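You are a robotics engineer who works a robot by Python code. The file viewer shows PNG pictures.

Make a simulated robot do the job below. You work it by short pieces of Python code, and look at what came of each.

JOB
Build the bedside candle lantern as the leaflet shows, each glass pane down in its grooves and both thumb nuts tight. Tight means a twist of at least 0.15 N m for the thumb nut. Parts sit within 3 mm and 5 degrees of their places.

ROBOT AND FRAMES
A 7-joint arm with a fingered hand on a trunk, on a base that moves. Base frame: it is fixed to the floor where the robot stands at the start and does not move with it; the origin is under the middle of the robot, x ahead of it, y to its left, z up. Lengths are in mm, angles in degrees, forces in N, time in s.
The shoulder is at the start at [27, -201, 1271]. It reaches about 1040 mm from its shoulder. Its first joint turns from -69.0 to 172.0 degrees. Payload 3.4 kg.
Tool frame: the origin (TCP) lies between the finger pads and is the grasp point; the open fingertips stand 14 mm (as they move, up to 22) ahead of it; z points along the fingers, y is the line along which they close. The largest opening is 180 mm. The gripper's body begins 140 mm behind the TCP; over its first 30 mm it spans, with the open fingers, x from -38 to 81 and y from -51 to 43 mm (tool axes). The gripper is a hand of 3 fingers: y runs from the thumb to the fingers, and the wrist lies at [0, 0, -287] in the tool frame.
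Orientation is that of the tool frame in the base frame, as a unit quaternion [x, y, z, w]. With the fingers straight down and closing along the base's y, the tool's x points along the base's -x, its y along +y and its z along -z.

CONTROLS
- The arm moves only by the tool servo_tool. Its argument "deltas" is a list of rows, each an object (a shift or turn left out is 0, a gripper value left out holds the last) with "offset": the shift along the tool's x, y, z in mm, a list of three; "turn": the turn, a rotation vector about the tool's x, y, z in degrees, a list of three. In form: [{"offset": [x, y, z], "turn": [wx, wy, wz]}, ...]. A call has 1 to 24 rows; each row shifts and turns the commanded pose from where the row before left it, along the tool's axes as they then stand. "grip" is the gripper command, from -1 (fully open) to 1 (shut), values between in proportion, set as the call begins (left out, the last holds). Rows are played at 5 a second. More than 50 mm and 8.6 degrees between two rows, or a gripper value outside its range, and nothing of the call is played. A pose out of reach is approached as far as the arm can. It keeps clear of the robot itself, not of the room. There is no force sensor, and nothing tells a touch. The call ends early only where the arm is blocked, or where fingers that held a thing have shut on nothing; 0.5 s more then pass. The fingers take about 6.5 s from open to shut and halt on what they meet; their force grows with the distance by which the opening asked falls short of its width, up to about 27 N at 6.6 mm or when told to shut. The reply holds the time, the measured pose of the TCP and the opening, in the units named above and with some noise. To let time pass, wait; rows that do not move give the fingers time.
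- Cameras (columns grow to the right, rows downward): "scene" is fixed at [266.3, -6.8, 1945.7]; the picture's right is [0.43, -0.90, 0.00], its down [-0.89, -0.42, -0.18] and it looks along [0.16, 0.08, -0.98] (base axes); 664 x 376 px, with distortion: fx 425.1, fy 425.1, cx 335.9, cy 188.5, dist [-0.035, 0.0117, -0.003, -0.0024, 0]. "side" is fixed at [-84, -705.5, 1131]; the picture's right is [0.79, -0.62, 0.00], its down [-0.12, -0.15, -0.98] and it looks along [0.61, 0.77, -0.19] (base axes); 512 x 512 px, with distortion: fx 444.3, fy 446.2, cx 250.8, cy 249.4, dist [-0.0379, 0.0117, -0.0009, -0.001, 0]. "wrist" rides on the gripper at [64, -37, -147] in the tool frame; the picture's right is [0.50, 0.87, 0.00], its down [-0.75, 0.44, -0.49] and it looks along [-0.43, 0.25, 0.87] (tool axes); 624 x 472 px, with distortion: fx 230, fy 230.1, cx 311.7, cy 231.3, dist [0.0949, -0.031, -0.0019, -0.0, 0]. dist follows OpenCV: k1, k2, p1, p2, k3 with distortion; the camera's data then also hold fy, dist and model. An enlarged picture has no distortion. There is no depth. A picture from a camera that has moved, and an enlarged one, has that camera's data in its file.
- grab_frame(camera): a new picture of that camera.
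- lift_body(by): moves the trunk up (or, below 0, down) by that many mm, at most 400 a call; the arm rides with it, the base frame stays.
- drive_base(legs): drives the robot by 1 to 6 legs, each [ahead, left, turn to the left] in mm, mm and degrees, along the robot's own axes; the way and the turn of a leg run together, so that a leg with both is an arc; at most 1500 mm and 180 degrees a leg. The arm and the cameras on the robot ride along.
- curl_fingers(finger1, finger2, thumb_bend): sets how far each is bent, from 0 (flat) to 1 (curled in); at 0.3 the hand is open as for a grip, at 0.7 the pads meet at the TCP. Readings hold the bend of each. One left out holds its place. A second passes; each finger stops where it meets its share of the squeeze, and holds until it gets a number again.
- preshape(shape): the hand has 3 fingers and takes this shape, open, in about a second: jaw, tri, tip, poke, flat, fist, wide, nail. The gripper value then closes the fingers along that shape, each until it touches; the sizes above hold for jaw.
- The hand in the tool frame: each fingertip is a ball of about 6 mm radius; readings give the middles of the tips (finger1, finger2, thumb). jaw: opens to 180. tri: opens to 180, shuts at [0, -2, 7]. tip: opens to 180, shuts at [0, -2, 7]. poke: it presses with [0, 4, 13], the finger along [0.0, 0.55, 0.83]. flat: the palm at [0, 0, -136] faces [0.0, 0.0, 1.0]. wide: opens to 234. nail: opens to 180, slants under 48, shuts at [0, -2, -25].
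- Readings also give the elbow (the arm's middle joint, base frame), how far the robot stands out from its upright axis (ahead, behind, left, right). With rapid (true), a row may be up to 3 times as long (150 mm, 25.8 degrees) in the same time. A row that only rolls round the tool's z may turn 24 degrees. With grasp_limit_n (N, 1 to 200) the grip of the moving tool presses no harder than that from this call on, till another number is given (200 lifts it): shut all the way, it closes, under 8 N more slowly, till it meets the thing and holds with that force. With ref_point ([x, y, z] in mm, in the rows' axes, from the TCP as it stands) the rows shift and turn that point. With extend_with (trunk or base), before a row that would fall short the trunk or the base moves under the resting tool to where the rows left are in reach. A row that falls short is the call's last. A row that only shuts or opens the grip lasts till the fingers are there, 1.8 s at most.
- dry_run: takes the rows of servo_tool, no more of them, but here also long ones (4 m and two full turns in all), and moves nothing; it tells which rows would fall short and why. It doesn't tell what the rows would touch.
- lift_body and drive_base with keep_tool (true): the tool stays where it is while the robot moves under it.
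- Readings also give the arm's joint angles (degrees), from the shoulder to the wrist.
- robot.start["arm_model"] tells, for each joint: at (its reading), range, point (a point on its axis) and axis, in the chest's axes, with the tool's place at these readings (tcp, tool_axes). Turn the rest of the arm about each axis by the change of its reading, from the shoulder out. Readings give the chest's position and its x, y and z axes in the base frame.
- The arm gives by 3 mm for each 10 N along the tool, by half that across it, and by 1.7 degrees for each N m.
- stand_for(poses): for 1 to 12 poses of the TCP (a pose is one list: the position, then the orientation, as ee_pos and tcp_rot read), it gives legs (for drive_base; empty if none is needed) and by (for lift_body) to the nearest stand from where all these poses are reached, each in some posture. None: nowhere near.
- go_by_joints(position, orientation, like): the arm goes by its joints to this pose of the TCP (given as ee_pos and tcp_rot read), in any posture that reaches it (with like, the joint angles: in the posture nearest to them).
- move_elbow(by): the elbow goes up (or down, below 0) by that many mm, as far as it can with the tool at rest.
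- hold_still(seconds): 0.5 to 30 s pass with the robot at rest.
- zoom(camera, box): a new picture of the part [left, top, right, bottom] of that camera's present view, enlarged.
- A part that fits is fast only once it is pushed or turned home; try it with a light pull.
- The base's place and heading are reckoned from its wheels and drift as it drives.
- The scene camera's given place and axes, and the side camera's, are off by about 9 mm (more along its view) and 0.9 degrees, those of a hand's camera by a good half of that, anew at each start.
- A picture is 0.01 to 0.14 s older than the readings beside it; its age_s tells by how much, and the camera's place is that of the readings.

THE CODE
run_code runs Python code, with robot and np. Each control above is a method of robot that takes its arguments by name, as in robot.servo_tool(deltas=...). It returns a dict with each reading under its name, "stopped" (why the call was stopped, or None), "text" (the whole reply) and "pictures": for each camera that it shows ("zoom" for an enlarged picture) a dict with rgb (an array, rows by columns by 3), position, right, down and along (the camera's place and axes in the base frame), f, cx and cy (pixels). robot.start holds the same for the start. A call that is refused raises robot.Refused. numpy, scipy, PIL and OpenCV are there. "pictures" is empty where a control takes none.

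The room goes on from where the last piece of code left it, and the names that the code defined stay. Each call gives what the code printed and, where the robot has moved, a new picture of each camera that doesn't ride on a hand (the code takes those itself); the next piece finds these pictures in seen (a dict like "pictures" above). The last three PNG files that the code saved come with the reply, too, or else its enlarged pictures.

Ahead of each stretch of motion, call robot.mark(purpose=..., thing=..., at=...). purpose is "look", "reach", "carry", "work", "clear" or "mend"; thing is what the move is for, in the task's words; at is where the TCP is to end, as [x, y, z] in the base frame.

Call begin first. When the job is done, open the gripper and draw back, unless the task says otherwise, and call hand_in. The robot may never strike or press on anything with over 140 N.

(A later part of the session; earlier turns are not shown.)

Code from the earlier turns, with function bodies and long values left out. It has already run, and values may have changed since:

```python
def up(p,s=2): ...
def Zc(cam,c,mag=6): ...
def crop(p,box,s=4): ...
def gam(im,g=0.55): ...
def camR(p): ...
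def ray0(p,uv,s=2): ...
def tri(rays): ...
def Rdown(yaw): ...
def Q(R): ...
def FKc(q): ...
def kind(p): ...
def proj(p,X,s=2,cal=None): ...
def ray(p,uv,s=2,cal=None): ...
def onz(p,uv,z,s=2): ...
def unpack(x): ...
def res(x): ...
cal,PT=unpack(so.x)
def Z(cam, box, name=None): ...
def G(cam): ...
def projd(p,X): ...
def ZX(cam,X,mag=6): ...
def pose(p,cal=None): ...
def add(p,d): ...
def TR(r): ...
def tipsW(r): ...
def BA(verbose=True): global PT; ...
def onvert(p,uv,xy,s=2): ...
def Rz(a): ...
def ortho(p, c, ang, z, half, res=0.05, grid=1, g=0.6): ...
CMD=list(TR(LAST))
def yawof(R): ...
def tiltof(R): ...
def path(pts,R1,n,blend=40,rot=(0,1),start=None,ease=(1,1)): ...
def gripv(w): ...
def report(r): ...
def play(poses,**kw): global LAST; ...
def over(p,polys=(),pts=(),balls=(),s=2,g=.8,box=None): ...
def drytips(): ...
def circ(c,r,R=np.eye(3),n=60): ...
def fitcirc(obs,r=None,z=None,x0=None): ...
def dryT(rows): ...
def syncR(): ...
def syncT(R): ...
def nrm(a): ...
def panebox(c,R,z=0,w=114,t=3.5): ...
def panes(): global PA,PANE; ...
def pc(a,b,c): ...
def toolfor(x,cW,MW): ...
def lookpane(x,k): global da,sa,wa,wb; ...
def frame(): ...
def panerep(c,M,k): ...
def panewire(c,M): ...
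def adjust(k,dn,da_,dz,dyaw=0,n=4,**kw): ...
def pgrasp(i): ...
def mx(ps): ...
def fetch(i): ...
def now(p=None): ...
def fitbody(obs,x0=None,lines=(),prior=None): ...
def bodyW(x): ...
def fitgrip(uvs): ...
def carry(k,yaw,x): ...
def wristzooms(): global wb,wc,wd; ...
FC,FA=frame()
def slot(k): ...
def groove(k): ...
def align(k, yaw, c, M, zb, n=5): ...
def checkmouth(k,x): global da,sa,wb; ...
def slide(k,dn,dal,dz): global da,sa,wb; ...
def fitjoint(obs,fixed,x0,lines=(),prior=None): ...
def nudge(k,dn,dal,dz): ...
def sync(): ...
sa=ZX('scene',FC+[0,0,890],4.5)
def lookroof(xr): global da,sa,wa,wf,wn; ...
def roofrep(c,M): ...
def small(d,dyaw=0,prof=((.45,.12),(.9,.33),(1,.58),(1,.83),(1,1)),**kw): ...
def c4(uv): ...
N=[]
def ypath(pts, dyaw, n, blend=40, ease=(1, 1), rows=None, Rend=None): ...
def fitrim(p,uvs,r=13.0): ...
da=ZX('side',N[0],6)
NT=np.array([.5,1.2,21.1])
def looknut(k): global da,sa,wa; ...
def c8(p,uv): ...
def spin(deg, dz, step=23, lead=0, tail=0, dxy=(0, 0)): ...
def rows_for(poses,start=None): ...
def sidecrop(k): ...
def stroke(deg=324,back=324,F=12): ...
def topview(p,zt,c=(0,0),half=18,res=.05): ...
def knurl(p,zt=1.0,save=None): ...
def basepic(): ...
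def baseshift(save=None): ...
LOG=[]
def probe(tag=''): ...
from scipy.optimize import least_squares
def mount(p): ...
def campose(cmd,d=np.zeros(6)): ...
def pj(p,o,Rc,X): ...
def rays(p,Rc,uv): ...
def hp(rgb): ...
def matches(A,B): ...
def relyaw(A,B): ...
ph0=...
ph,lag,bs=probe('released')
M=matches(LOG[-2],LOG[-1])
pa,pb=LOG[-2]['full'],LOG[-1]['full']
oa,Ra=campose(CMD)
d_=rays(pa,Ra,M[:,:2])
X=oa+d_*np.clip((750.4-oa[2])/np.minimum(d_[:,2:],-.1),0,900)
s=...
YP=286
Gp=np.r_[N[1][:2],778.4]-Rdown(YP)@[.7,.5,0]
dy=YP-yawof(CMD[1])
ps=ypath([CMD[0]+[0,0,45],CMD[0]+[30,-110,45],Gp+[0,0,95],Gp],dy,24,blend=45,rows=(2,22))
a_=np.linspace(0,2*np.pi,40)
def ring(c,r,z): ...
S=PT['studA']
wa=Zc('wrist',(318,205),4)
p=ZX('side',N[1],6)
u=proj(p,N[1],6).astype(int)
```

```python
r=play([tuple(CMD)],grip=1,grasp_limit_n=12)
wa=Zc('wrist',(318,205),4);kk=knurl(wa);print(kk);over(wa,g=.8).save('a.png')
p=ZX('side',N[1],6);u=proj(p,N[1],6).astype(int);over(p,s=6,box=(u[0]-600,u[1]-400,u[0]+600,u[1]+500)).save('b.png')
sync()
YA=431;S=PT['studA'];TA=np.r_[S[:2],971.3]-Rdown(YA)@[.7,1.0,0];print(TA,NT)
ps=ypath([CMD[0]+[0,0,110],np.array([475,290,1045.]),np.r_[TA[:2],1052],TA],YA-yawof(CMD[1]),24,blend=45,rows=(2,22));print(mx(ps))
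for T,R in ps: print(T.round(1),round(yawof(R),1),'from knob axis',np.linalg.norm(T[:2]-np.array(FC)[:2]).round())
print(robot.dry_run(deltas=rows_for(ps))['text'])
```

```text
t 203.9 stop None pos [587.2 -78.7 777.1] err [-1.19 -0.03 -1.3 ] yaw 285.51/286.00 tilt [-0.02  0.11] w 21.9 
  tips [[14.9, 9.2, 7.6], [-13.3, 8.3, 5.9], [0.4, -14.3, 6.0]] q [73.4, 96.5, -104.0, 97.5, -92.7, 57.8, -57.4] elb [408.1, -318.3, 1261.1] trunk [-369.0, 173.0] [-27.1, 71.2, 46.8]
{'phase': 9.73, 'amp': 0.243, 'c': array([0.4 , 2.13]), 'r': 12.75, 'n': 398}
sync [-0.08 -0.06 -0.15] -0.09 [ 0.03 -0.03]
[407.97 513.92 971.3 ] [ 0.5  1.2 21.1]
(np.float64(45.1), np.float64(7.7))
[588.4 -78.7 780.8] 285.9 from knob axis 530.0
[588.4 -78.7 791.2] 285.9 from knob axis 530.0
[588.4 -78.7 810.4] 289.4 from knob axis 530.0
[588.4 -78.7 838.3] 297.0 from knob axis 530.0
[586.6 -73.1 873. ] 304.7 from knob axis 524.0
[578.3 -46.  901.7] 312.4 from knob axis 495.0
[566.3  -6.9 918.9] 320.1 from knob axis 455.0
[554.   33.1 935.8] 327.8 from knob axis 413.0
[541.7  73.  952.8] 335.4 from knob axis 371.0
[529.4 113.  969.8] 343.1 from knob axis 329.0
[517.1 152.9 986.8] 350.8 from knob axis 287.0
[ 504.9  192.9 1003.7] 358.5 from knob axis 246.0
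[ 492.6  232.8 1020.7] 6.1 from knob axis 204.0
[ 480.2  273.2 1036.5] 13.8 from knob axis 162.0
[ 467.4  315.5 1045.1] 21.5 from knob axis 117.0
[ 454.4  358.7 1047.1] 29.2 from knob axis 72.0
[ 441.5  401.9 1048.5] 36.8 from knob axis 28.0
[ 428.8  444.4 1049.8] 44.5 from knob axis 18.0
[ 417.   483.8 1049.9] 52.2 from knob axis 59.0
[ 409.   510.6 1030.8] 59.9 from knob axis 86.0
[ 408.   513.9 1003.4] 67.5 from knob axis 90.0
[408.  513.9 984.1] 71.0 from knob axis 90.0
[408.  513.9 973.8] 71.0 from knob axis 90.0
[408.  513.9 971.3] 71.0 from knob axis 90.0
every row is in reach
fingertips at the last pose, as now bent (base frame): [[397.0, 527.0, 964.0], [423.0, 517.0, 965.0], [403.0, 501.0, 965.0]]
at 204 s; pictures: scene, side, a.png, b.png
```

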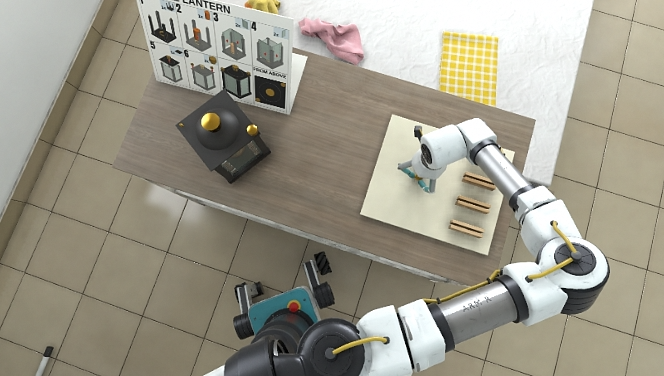

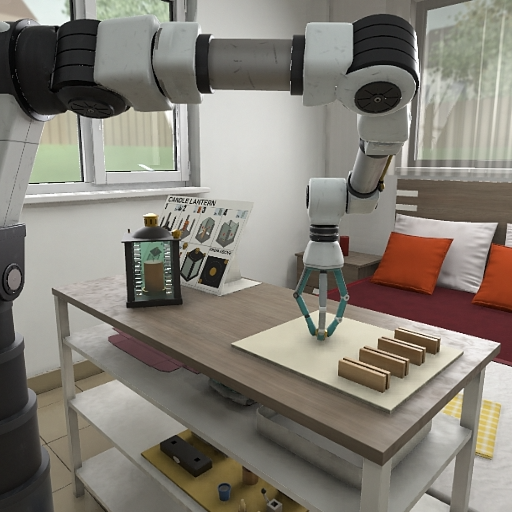

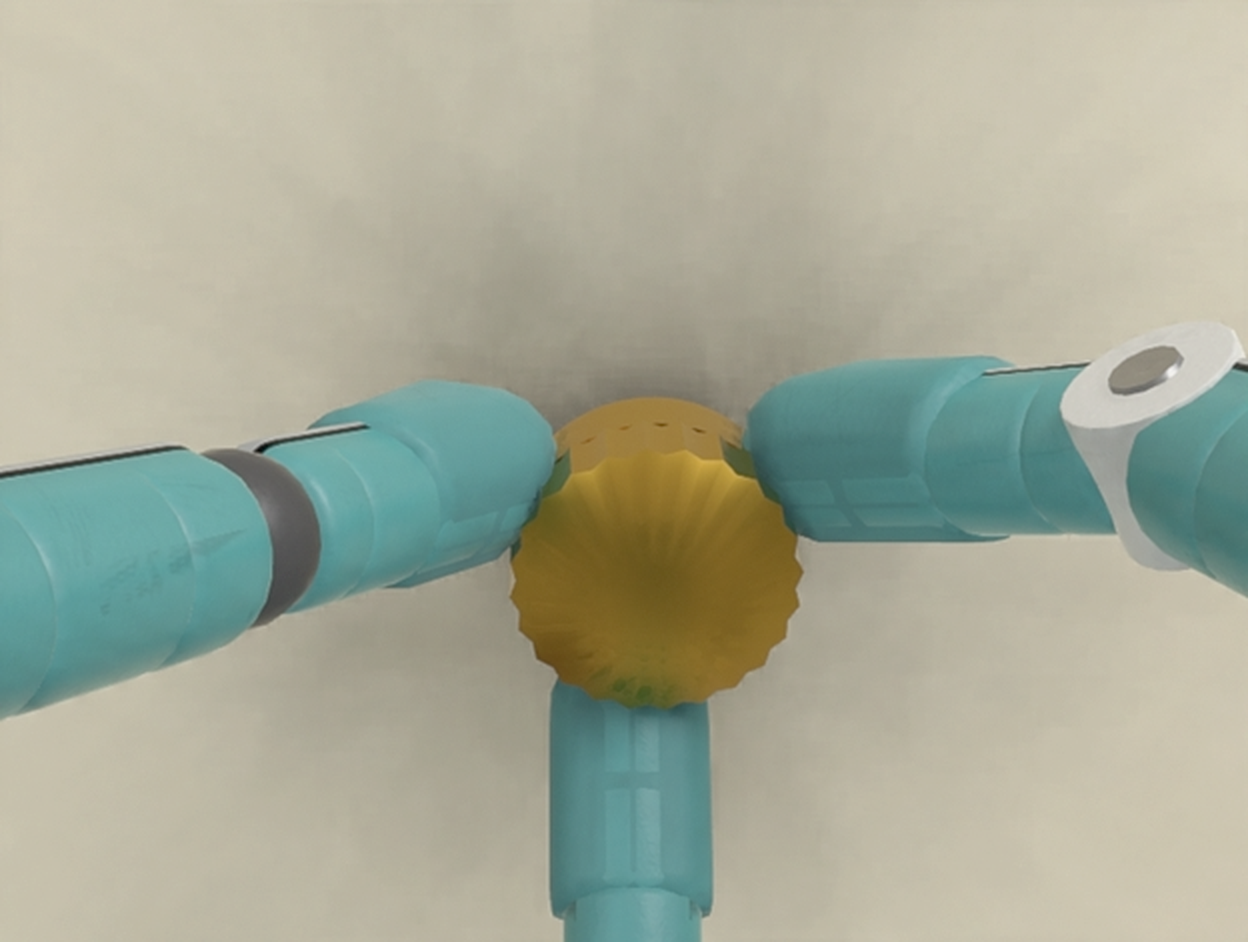

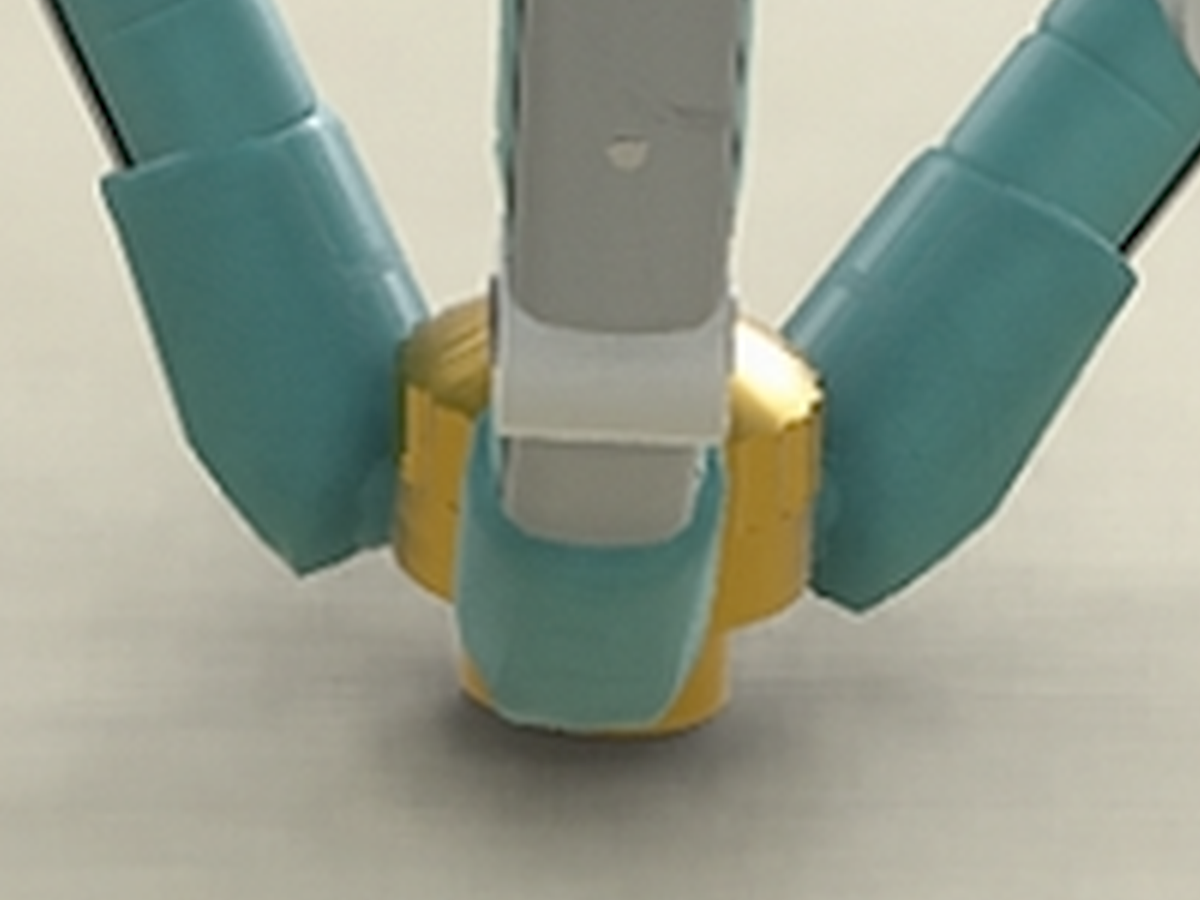

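```python
TA=np.r_[S[:2],971.5]-Rdown(YA)@[.6,1.6,0]
ps=ypath([CMD[0]+[0,0,110],np.array([475,290,1045.]),np.r_[TA[:2],1052],TA],YA-yawof(CMD[1]),24,blend=45,rows=(2,22))
robot.mark(purpose='carry',thing='second thumb nut',at=[float(TA[0]),float(TA[1]),957.5])
r=play(ps)
looknut('studA');print(knurl(wa))
```

```text
t 209.1 stop None pos [407.3 513.4 972.9] err [-0.38  0.02  1.4 ] yaw 71.00/71.00 tilt [-0.09  0.13] w 20.7 
  tips [[14.9, 9.2, 7.6], [-13.3, 8.3, 5.9], [0.4, -13.6, 6.7]] q [89.4, 19.0, -86.1, 66.1, -93.2, 92.0, -157.4] elb [460.1, 159.7, 1250.8] trunk [-369.0, 173.0] [-27.1, 71.1, 46.8]
{'phase': 8.85, 'amp': 0.255, 'c': array([0.62, 2.35]), 'r': 12.85, 'n': 399}
at 209 s; pictures: scene, side, a.png, b.png, c.png
```

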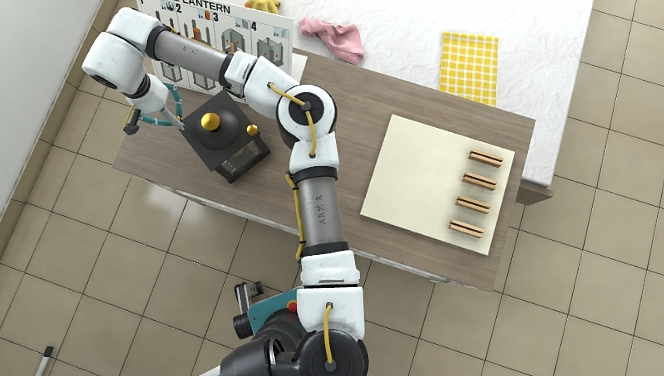

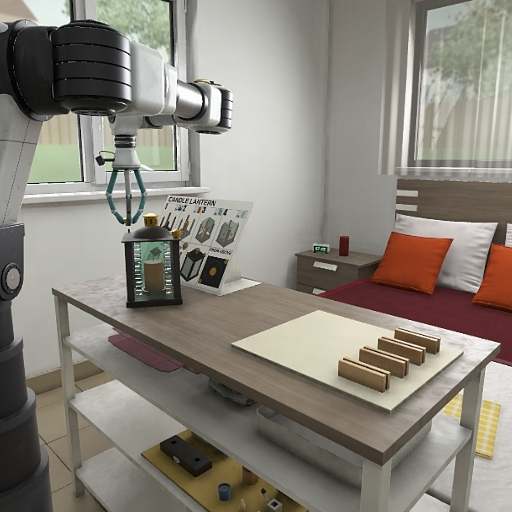

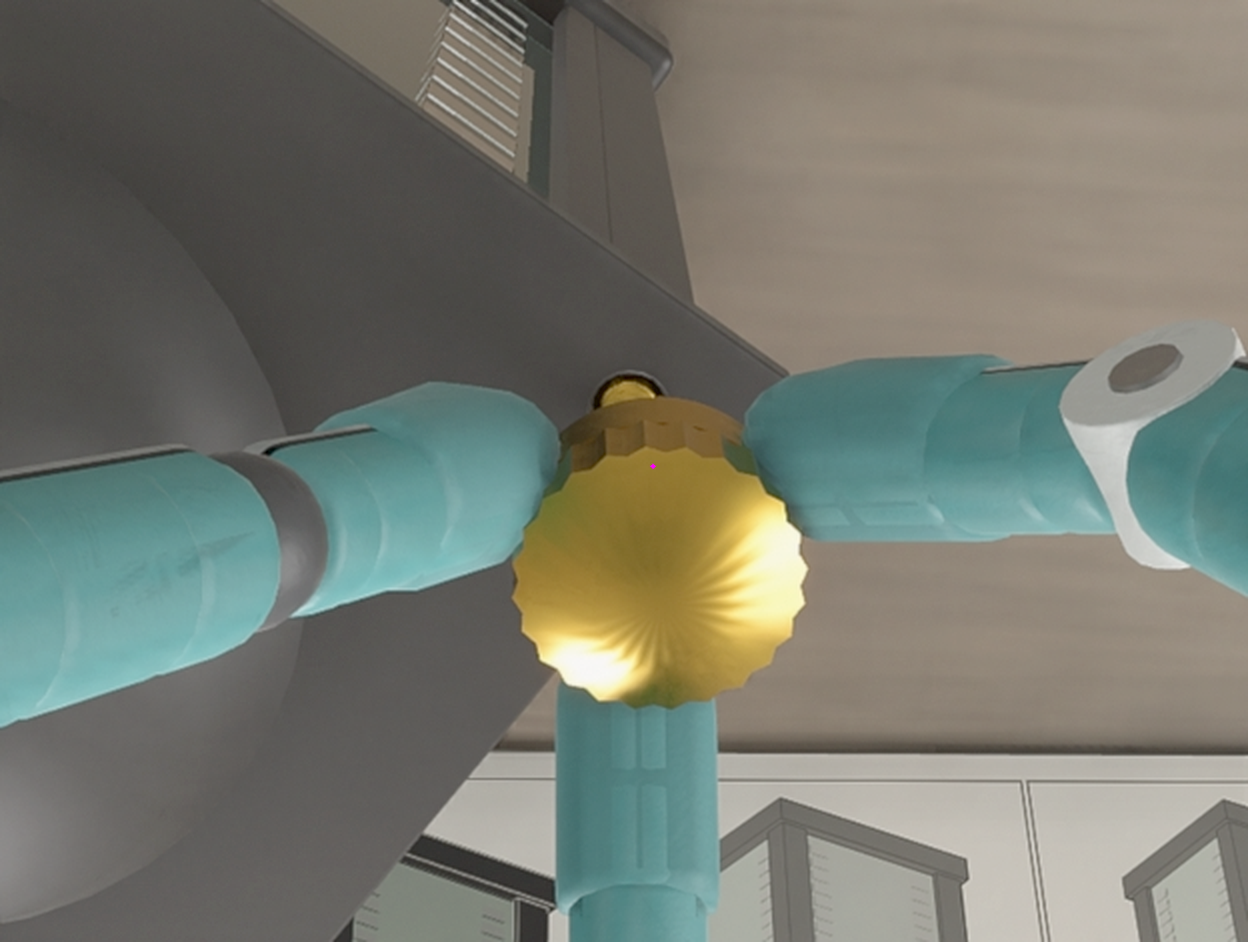

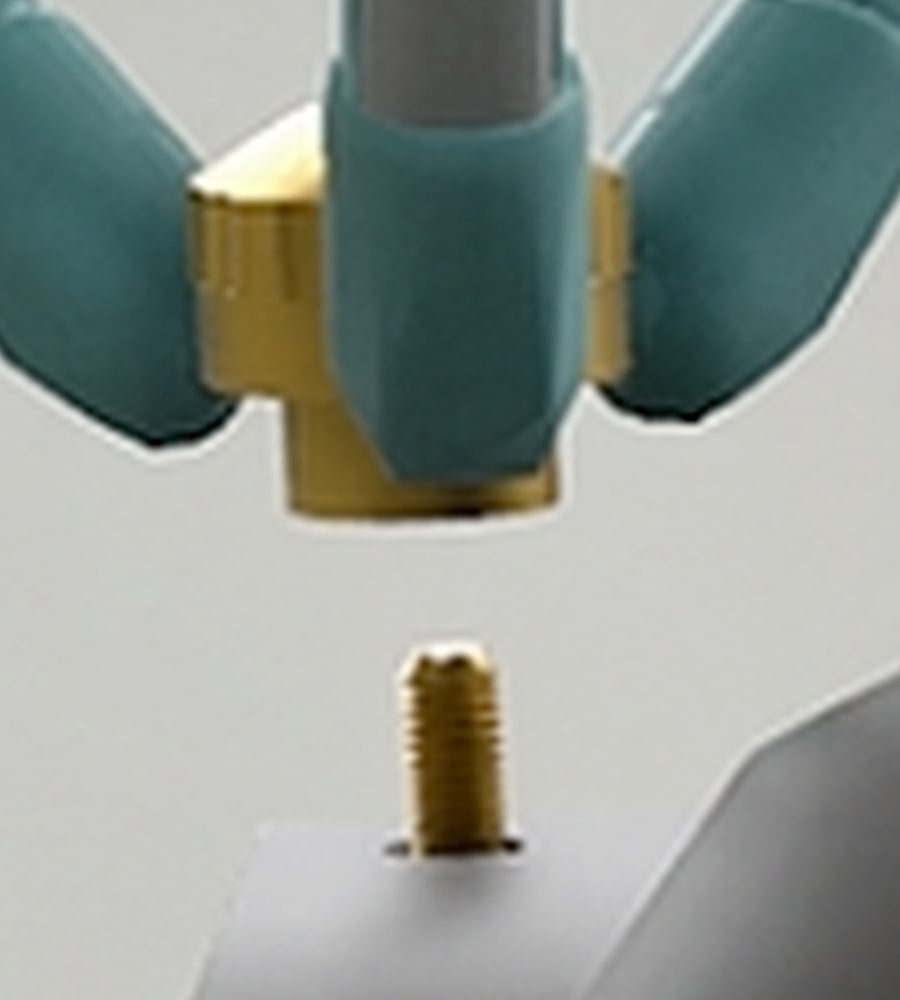

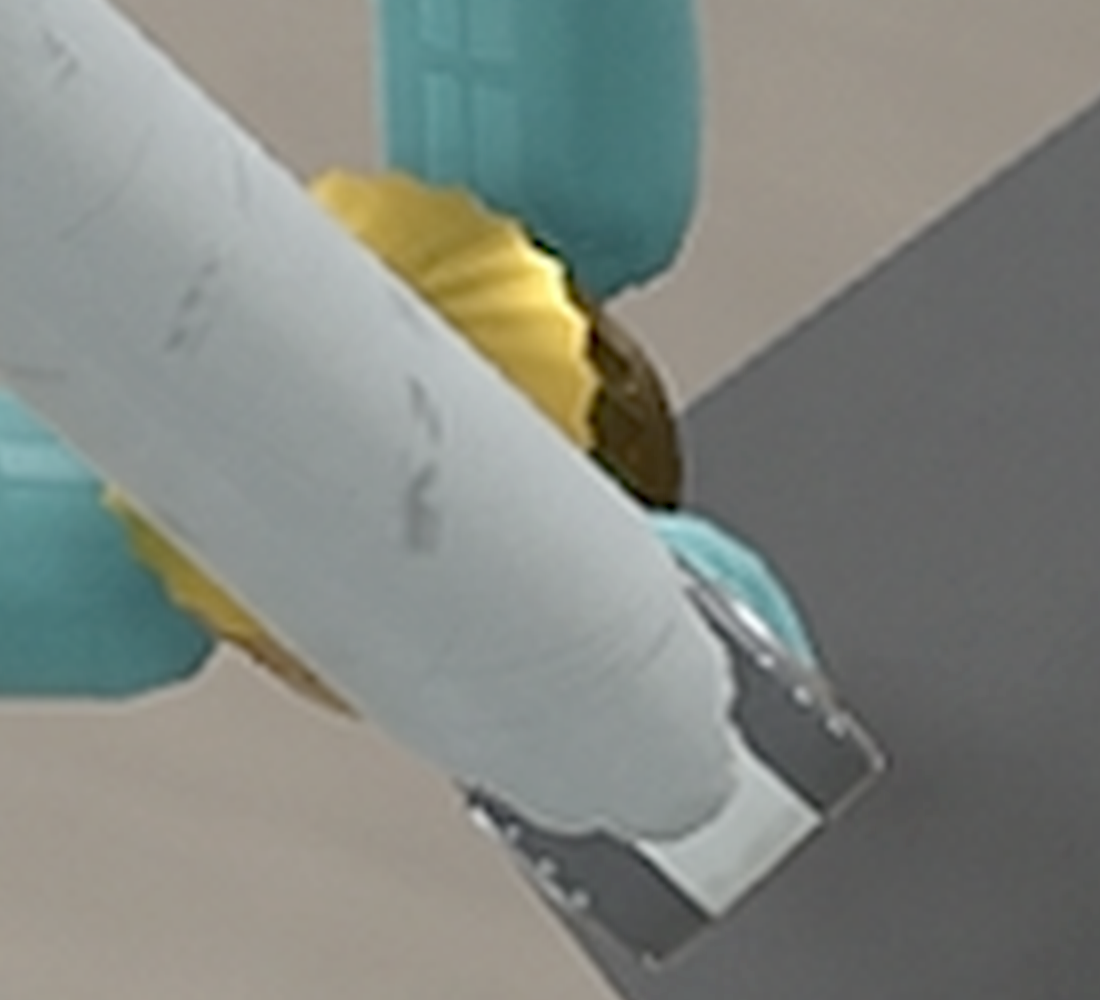

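```python
p6=Zc('wrist',(318,190),6);over(p6,g=.7,s=4,box=(900,600,1600,1200)).save('a.png')
```

```text
at 209 s; pictures: a.png
```

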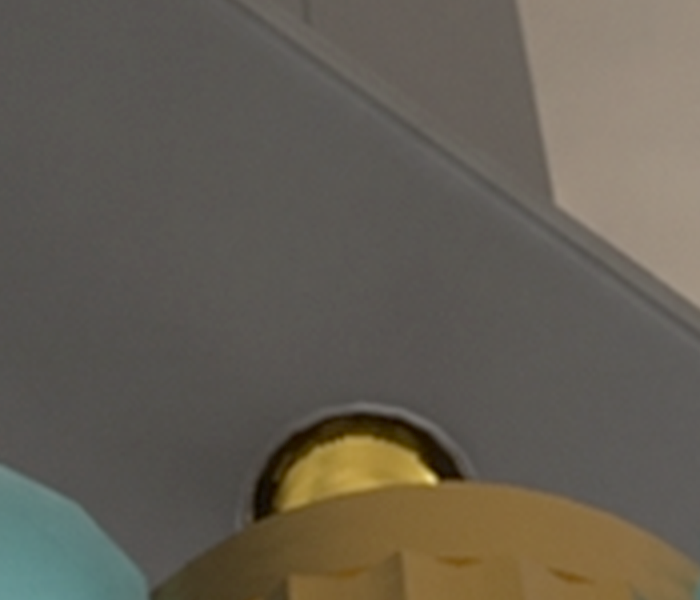

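```python
nb=onvert(da,c8(da,(424,503)),S);sb=onvert(da,c8(da,(458,849)),S);st=onvert(da,c8(da,(448,647)),S);hb=onvert(da,c8(da,(453,848)),S);nt_=onvert(da,c8(da,(408,181)),S)
print('side: nut base',nb,'rim',nt_,'stud base',sb,'top',st,'hole',hb);gap=nb[2]-sb[2];print('gap',gap,'need',(st-nb)[:2])
cv=lambda L:[(p6,((u+900.5)/2-.5,(v+600.5)/2-.5)) for u,v in L]
T,R=now(p6)
for zt in (-.5,0,.5,1):
    k=knurl(wa,zt);zb=T[2]-zt-20
    h,e=fitcirc(cv([(248,515),(262,468),(300,427),(360,409),(420,427),(455,460),(468,480)]),z=zb-gap,x0=[*S,4])
    n_,e2=fitcirc(cv([(160,590),(250,523),(350,491),(450,481),(550,497),(630,527),(690,570)]),z=zb+8,r=12.6,x0=[*S,12.6])
    cw=T+R@np.r_[k['c'],zt]
    print(zt,k['r'],k['c'],'rim',cw[:2].round(2),'lower',n_[:2].round(2),'hole',h[[0,1,3]].round(2),'need',(h[:2]-cw[:2]).round(2))
# scene: nut rim
rim=[(sa,c8(sa,uv)) for uv in [(365,172),(430,183),(490,212),(545,258),(580,312),(594,360),(593,420),(108,505),(138,555),(175,603),(222,638)]]
x,e=fitcirc(rim,z=nb[2]+20,x0=[*S,12.7]);print('scene rim',x,e,'stud top',onz(sa,c8(sa,(592,602)),st[2]),'hole',onz(sa,c8(sa,(681,680)),sb[2]))
```

```text
side: nut base [406.61 515.5  955.  ] rim [406.67 515.48 974.58] stud base [407.45 515.17 933.79] top [407.49 515.15 946.17] hole [407.18 515.27 933.87]
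gap 21.208912687433894 need [ 0.88 -0.35]
-0.5 12.72 [1.25 1.9 ] rim [407.19 514.45] lower [407.2  514.36] hole [407.47 513.05   4.02] need [ 0.28 -1.39]
0 12.77 [1.04 2.05] rim [407.44 514.52] lower [407.38 514.42] hole [407.66 513.11   4.03] need [ 0.22 -1.41]
0.5 12.81 [0.83 2.2 ] rim [407.68 514.6 ] lower [407.56 514.48] hole [407.85 513.16   4.04] need [ 0.17 -1.43]
1 12.85 [0.62 2.35] rim [407.93 514.67] lower [407.75 514.53] hole [408.04 513.22   4.05] need [ 0.11 -1.45]
scene rim [406.62 516.56 945.94  12.69] 0.26345398358850325 stud top [407.34 515.36 946.17] hole [407.33 515.43 933.79]
at 209 s; pictures: none, as the robot has not moved
```

```python
r=small([.4,-.95,-6.3])
looknut('studA');print(knurl(wa))
```

```text
t 211.4 stop None pos [407.5 512.8 965.5] err [-0.58  0.37  0.3 ] yaw 71.00/71.00 tilt [-0.09  0.13] w 21.0 
  tips [[14.9, 9.2, 7.6], [-13.0, 8.0, 6.6], [-0.8, -14.4, 6.2]] q [88.8, 19.3, -86.3, 66.7, -93.6, 91.4, -157.1] elb [461.7, 159.1, 1247.2] trunk [-369.0, 173.0] [-27.1, 71.2, 46.8]
{'phase': 8.34, 'amp': 0.253, 'c': array([0.59, 2.46]), 'r': 12.87, 'n': 399}
at 211 s; pictures: scene, side, a.png, b.png, c.png
```

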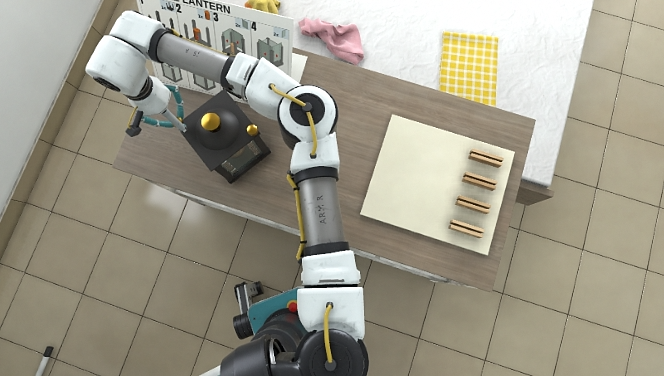

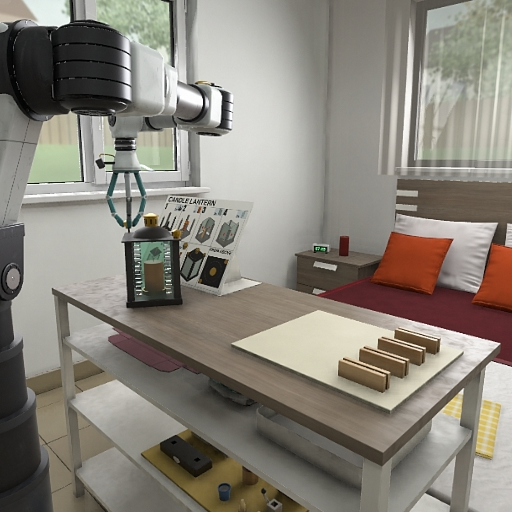

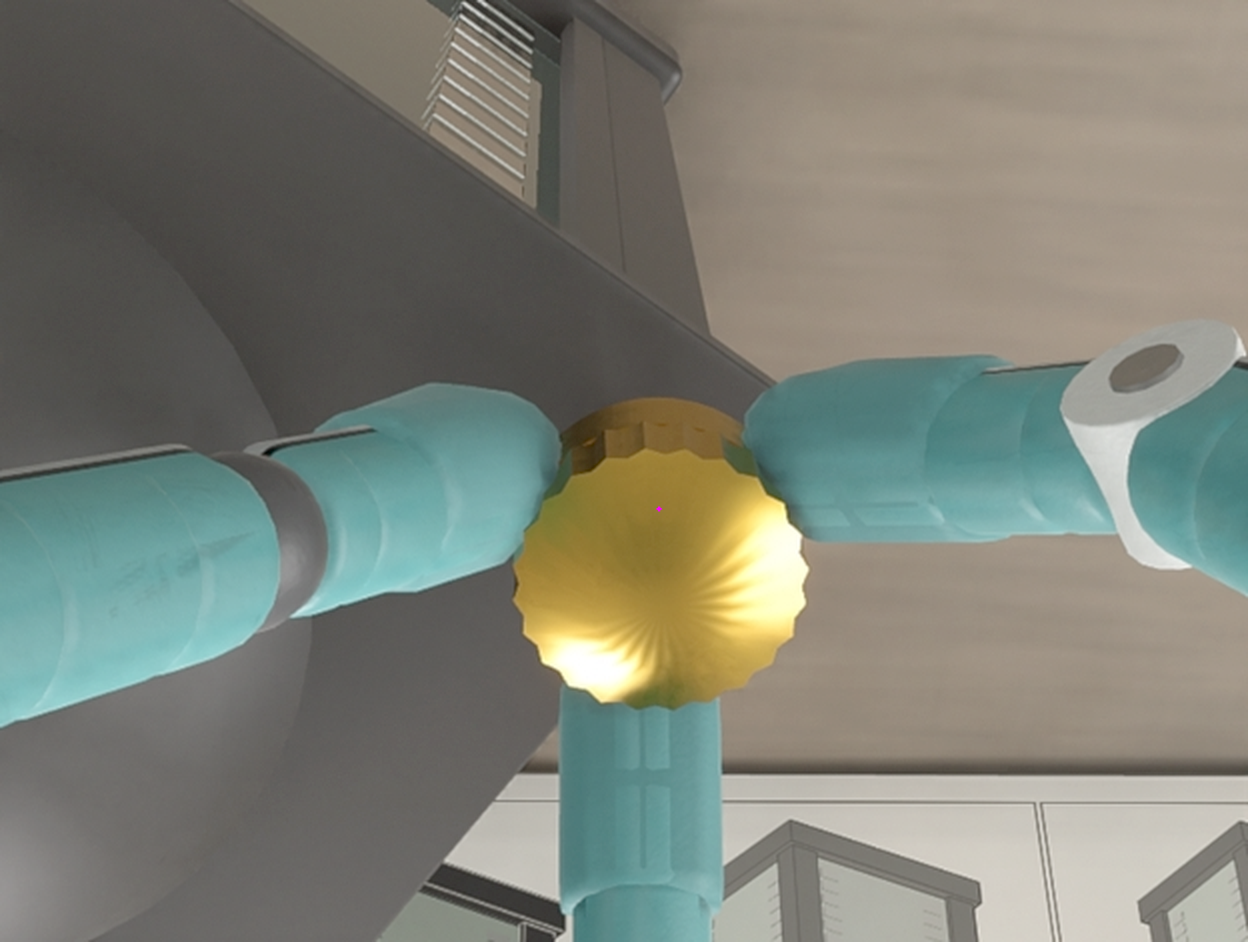

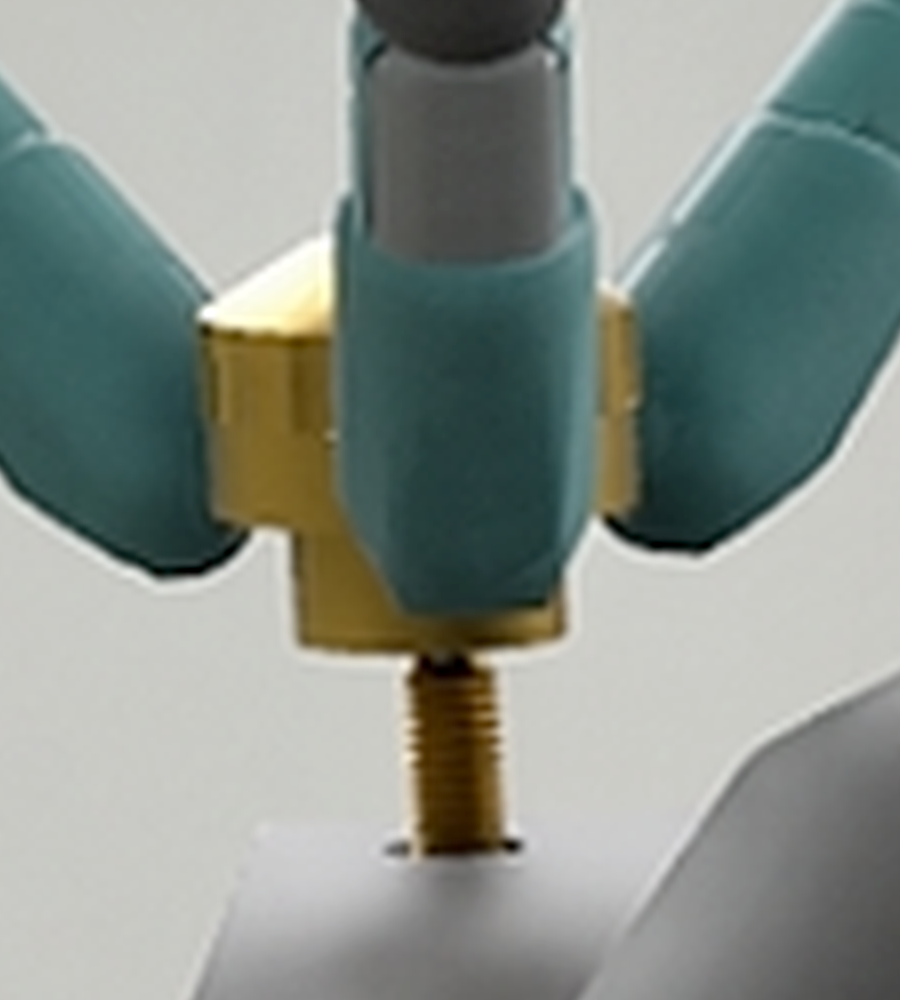

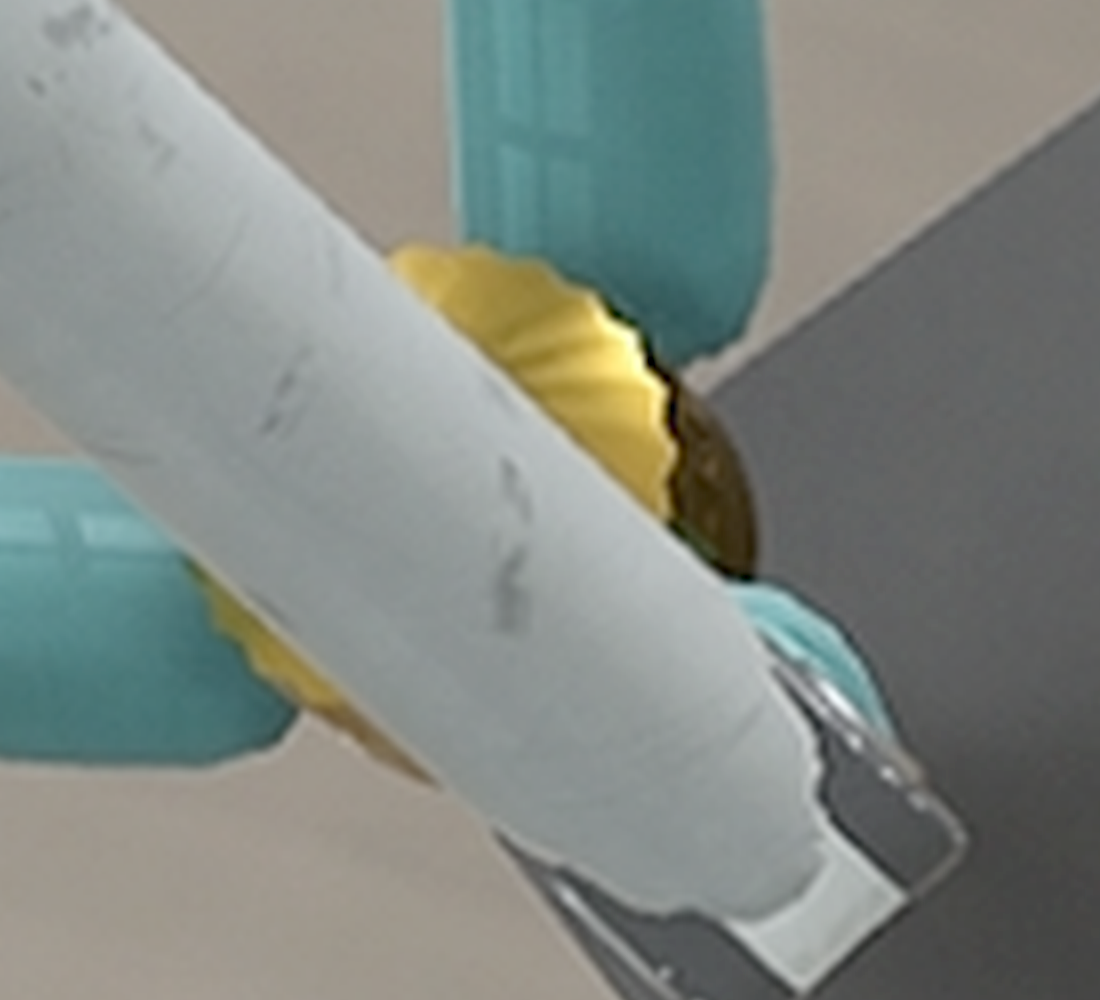

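```python
nb=onvert(da,c8(da,(433,634)),S);print(nb,'need',(st-nb))
rim=[(sa,c8(sa,(u+80,v+73))) for u,v in [(365,172),(430,183),(490,212),(545,258),(580,312),(594,360),(593,420),(108,505),(138,555),(175,603),(222,638)]]
x,e=fitcirc(rim,z=nb[2]+20,x0=[*S,12.7]);print('scene rim',x,e,'need',onz(sa,c8(sa,(592,602)),st[2])[:2]-x[:2])
```

```text
[406.72 515.46 947.  ] need [ 0.77 -0.31 -0.83]
scene rim [406.12 515.21 946.01  12.79] 0.26107959530721736 need [1.22 0.14]
at 211 s; pictures: none, as the robot has not moved
```

```python
r=small([.75,0,-3.6],prof=((.6,0),(1,.08),(1,.4),(1,.75),(1,1)))
looknut('studA');print(knurl(wa))
```

```text
t 213.1 stop None pos [408.7 512.9 961.3] err [-0.13  0.47 -0.3 ] yaw 71.00/71.00 tilt [-0.09  0.13] w 20.4 
  tips [[13.7, 10.1, 6.7], [-13.0, 8.2, 7.6], [-0.1, -13.8, 7.2]] q [88.5, 19.2, -86.4, 66.5, -93.7, 91.1, -157.2] elb [461.7, 158.0, 1243.0] trunk [-369.0, 173.0] [-27.1, 71.2, 46.8]
{'phase': 9.98, 'amp': 0.25, 'c': array([0.35, 2.46]), 'r': 12.86, 'n': 399}
at 213 s; pictures: scene, side, a.png, b.png, c.png
```

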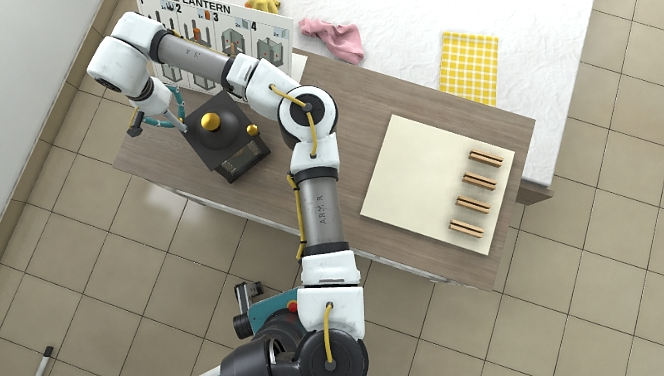

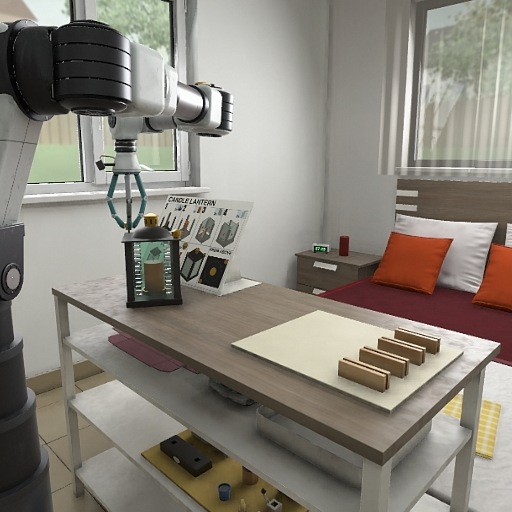

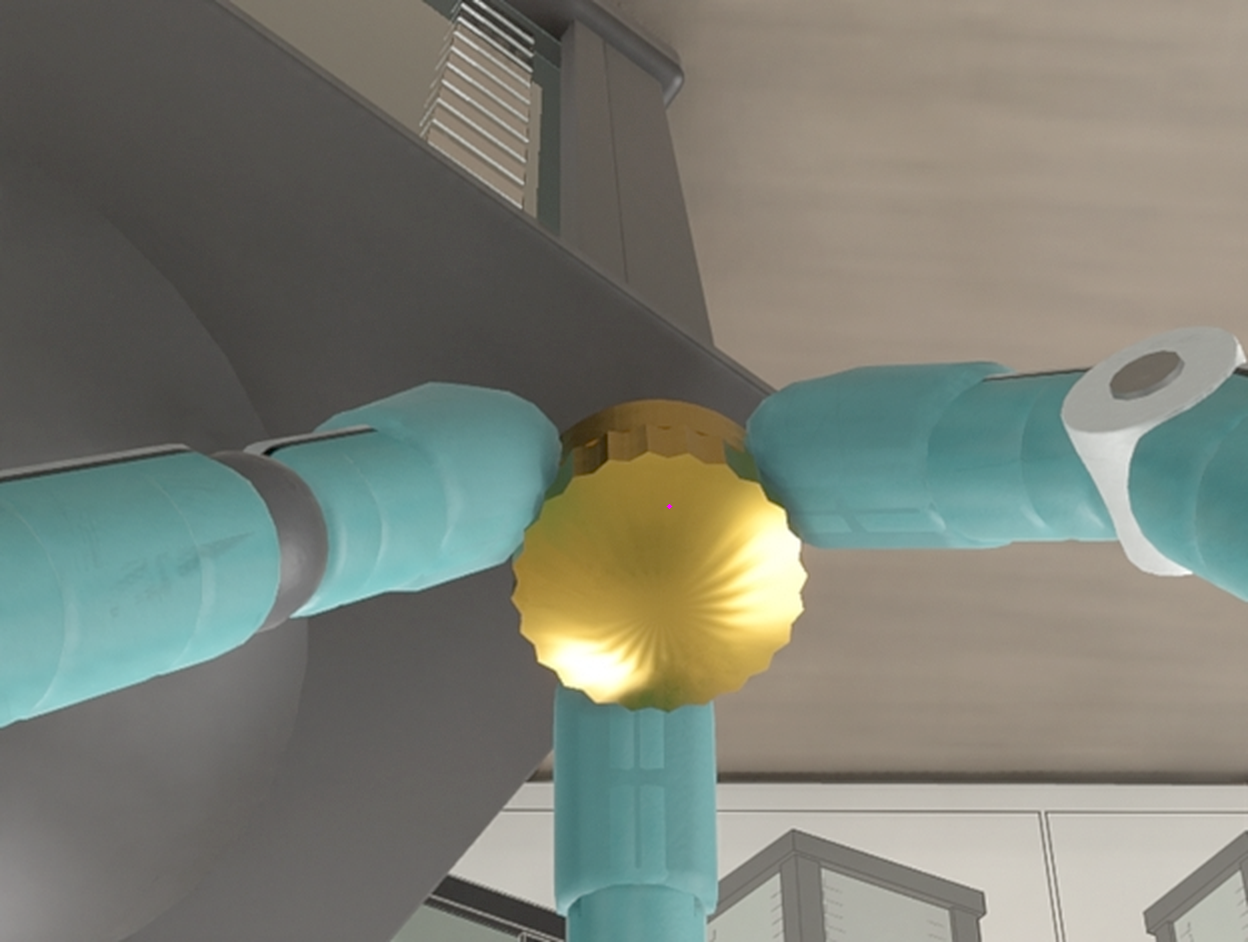

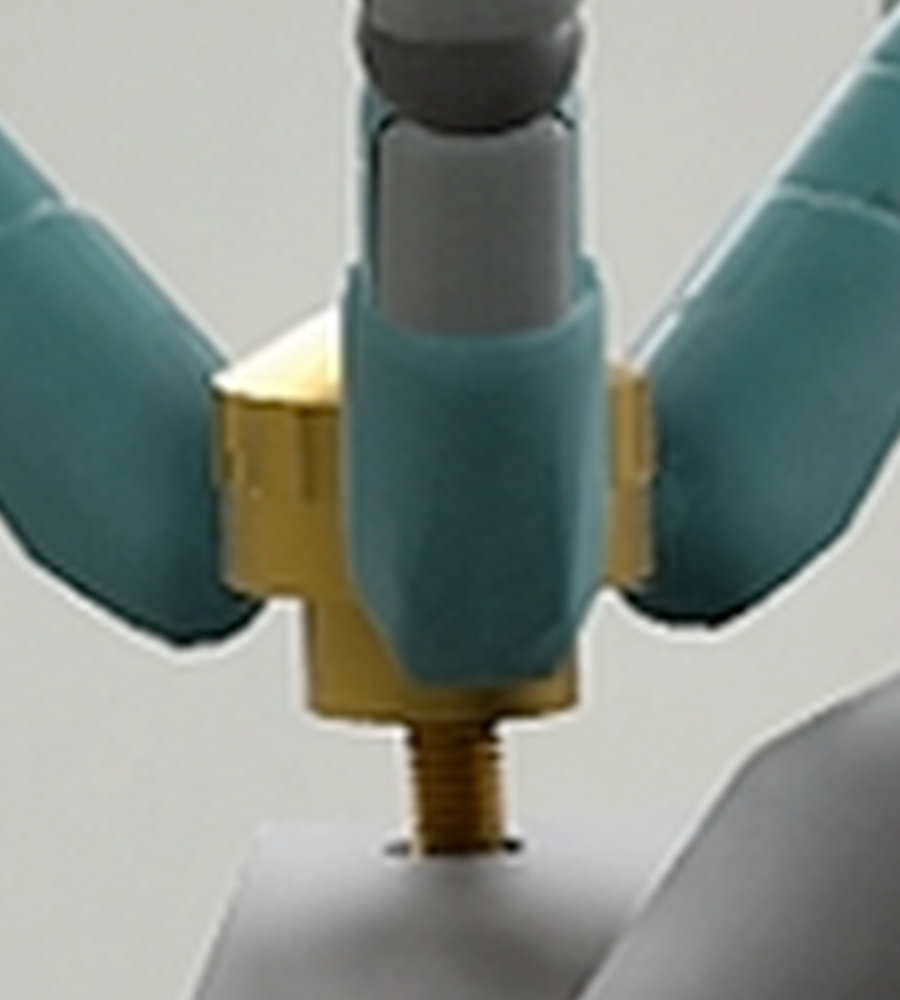

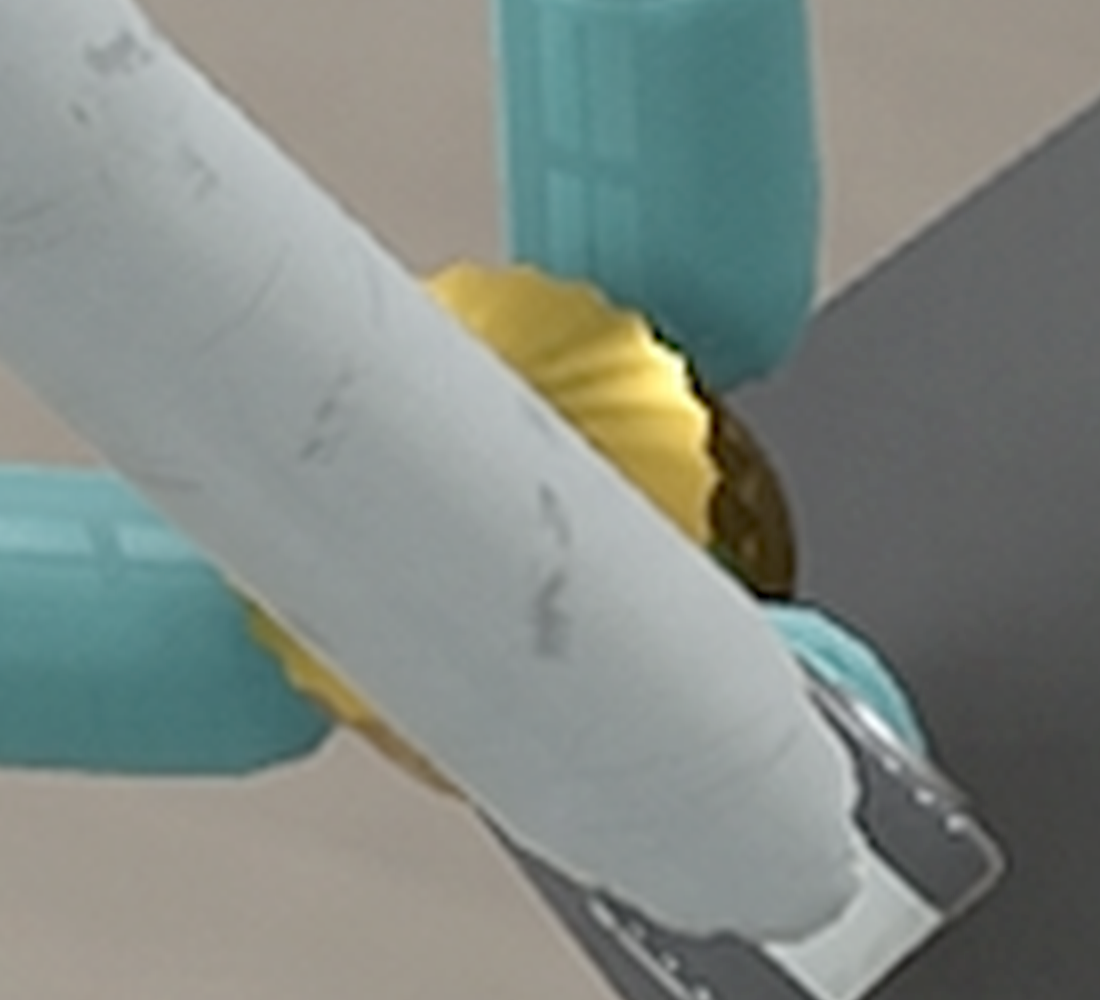

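```python
NC=np.array([.9,1.7,0])
robot.mark(purpose='work',thing='second thumb nut',at=[float(CMD[0][0]),float(CMD[0][1]),float(CMD[0][2]-6.6)])
T0,R0=CMD[0].copy(),CMD[1].copy()
pre=[(T0+np.array([.35*f,0,-4.9*g]),R0) for f,g in ((.6,.15),(1,.45),(1,.75),(1,.95),(1,1))]
CMD[:]=list(pre[-1]);sp=spin(320,-1.7);CMD[:]=[T0,R0]
r=play(pre+sp)
looknut('studA');print(knurl(wa),baseshift())
```

```text
t 217.8 stop None pos [410.8 513.5 954.6] err [ 0.47  0.43 -0.4 ] yaw 111.09/111.00 tilt [0.09 0.13] w 19.8 
  tips [[14.9, 9.1, 6.6], [-12.0, 9.0, 5.7], [-0.4, -12.2, 7.4]] q [85.0, 19.0, -80.8, 66.4, -98.8, 93.7, 162.2] elb [460.2, 157.2, 1225.6] trunk [-369.0, 173.0] [-27.1, 71.2, 46.8]
{'phase': 5.92, 'amp': 0.252, 'c': array([0.79, 3.29]), 'r': 12.88, 'n': 399} [[-0.   -0.03]
 [-0.    0.  ]]
at 218 s; pictures: scene, side, a.png, b.png, c.png
```

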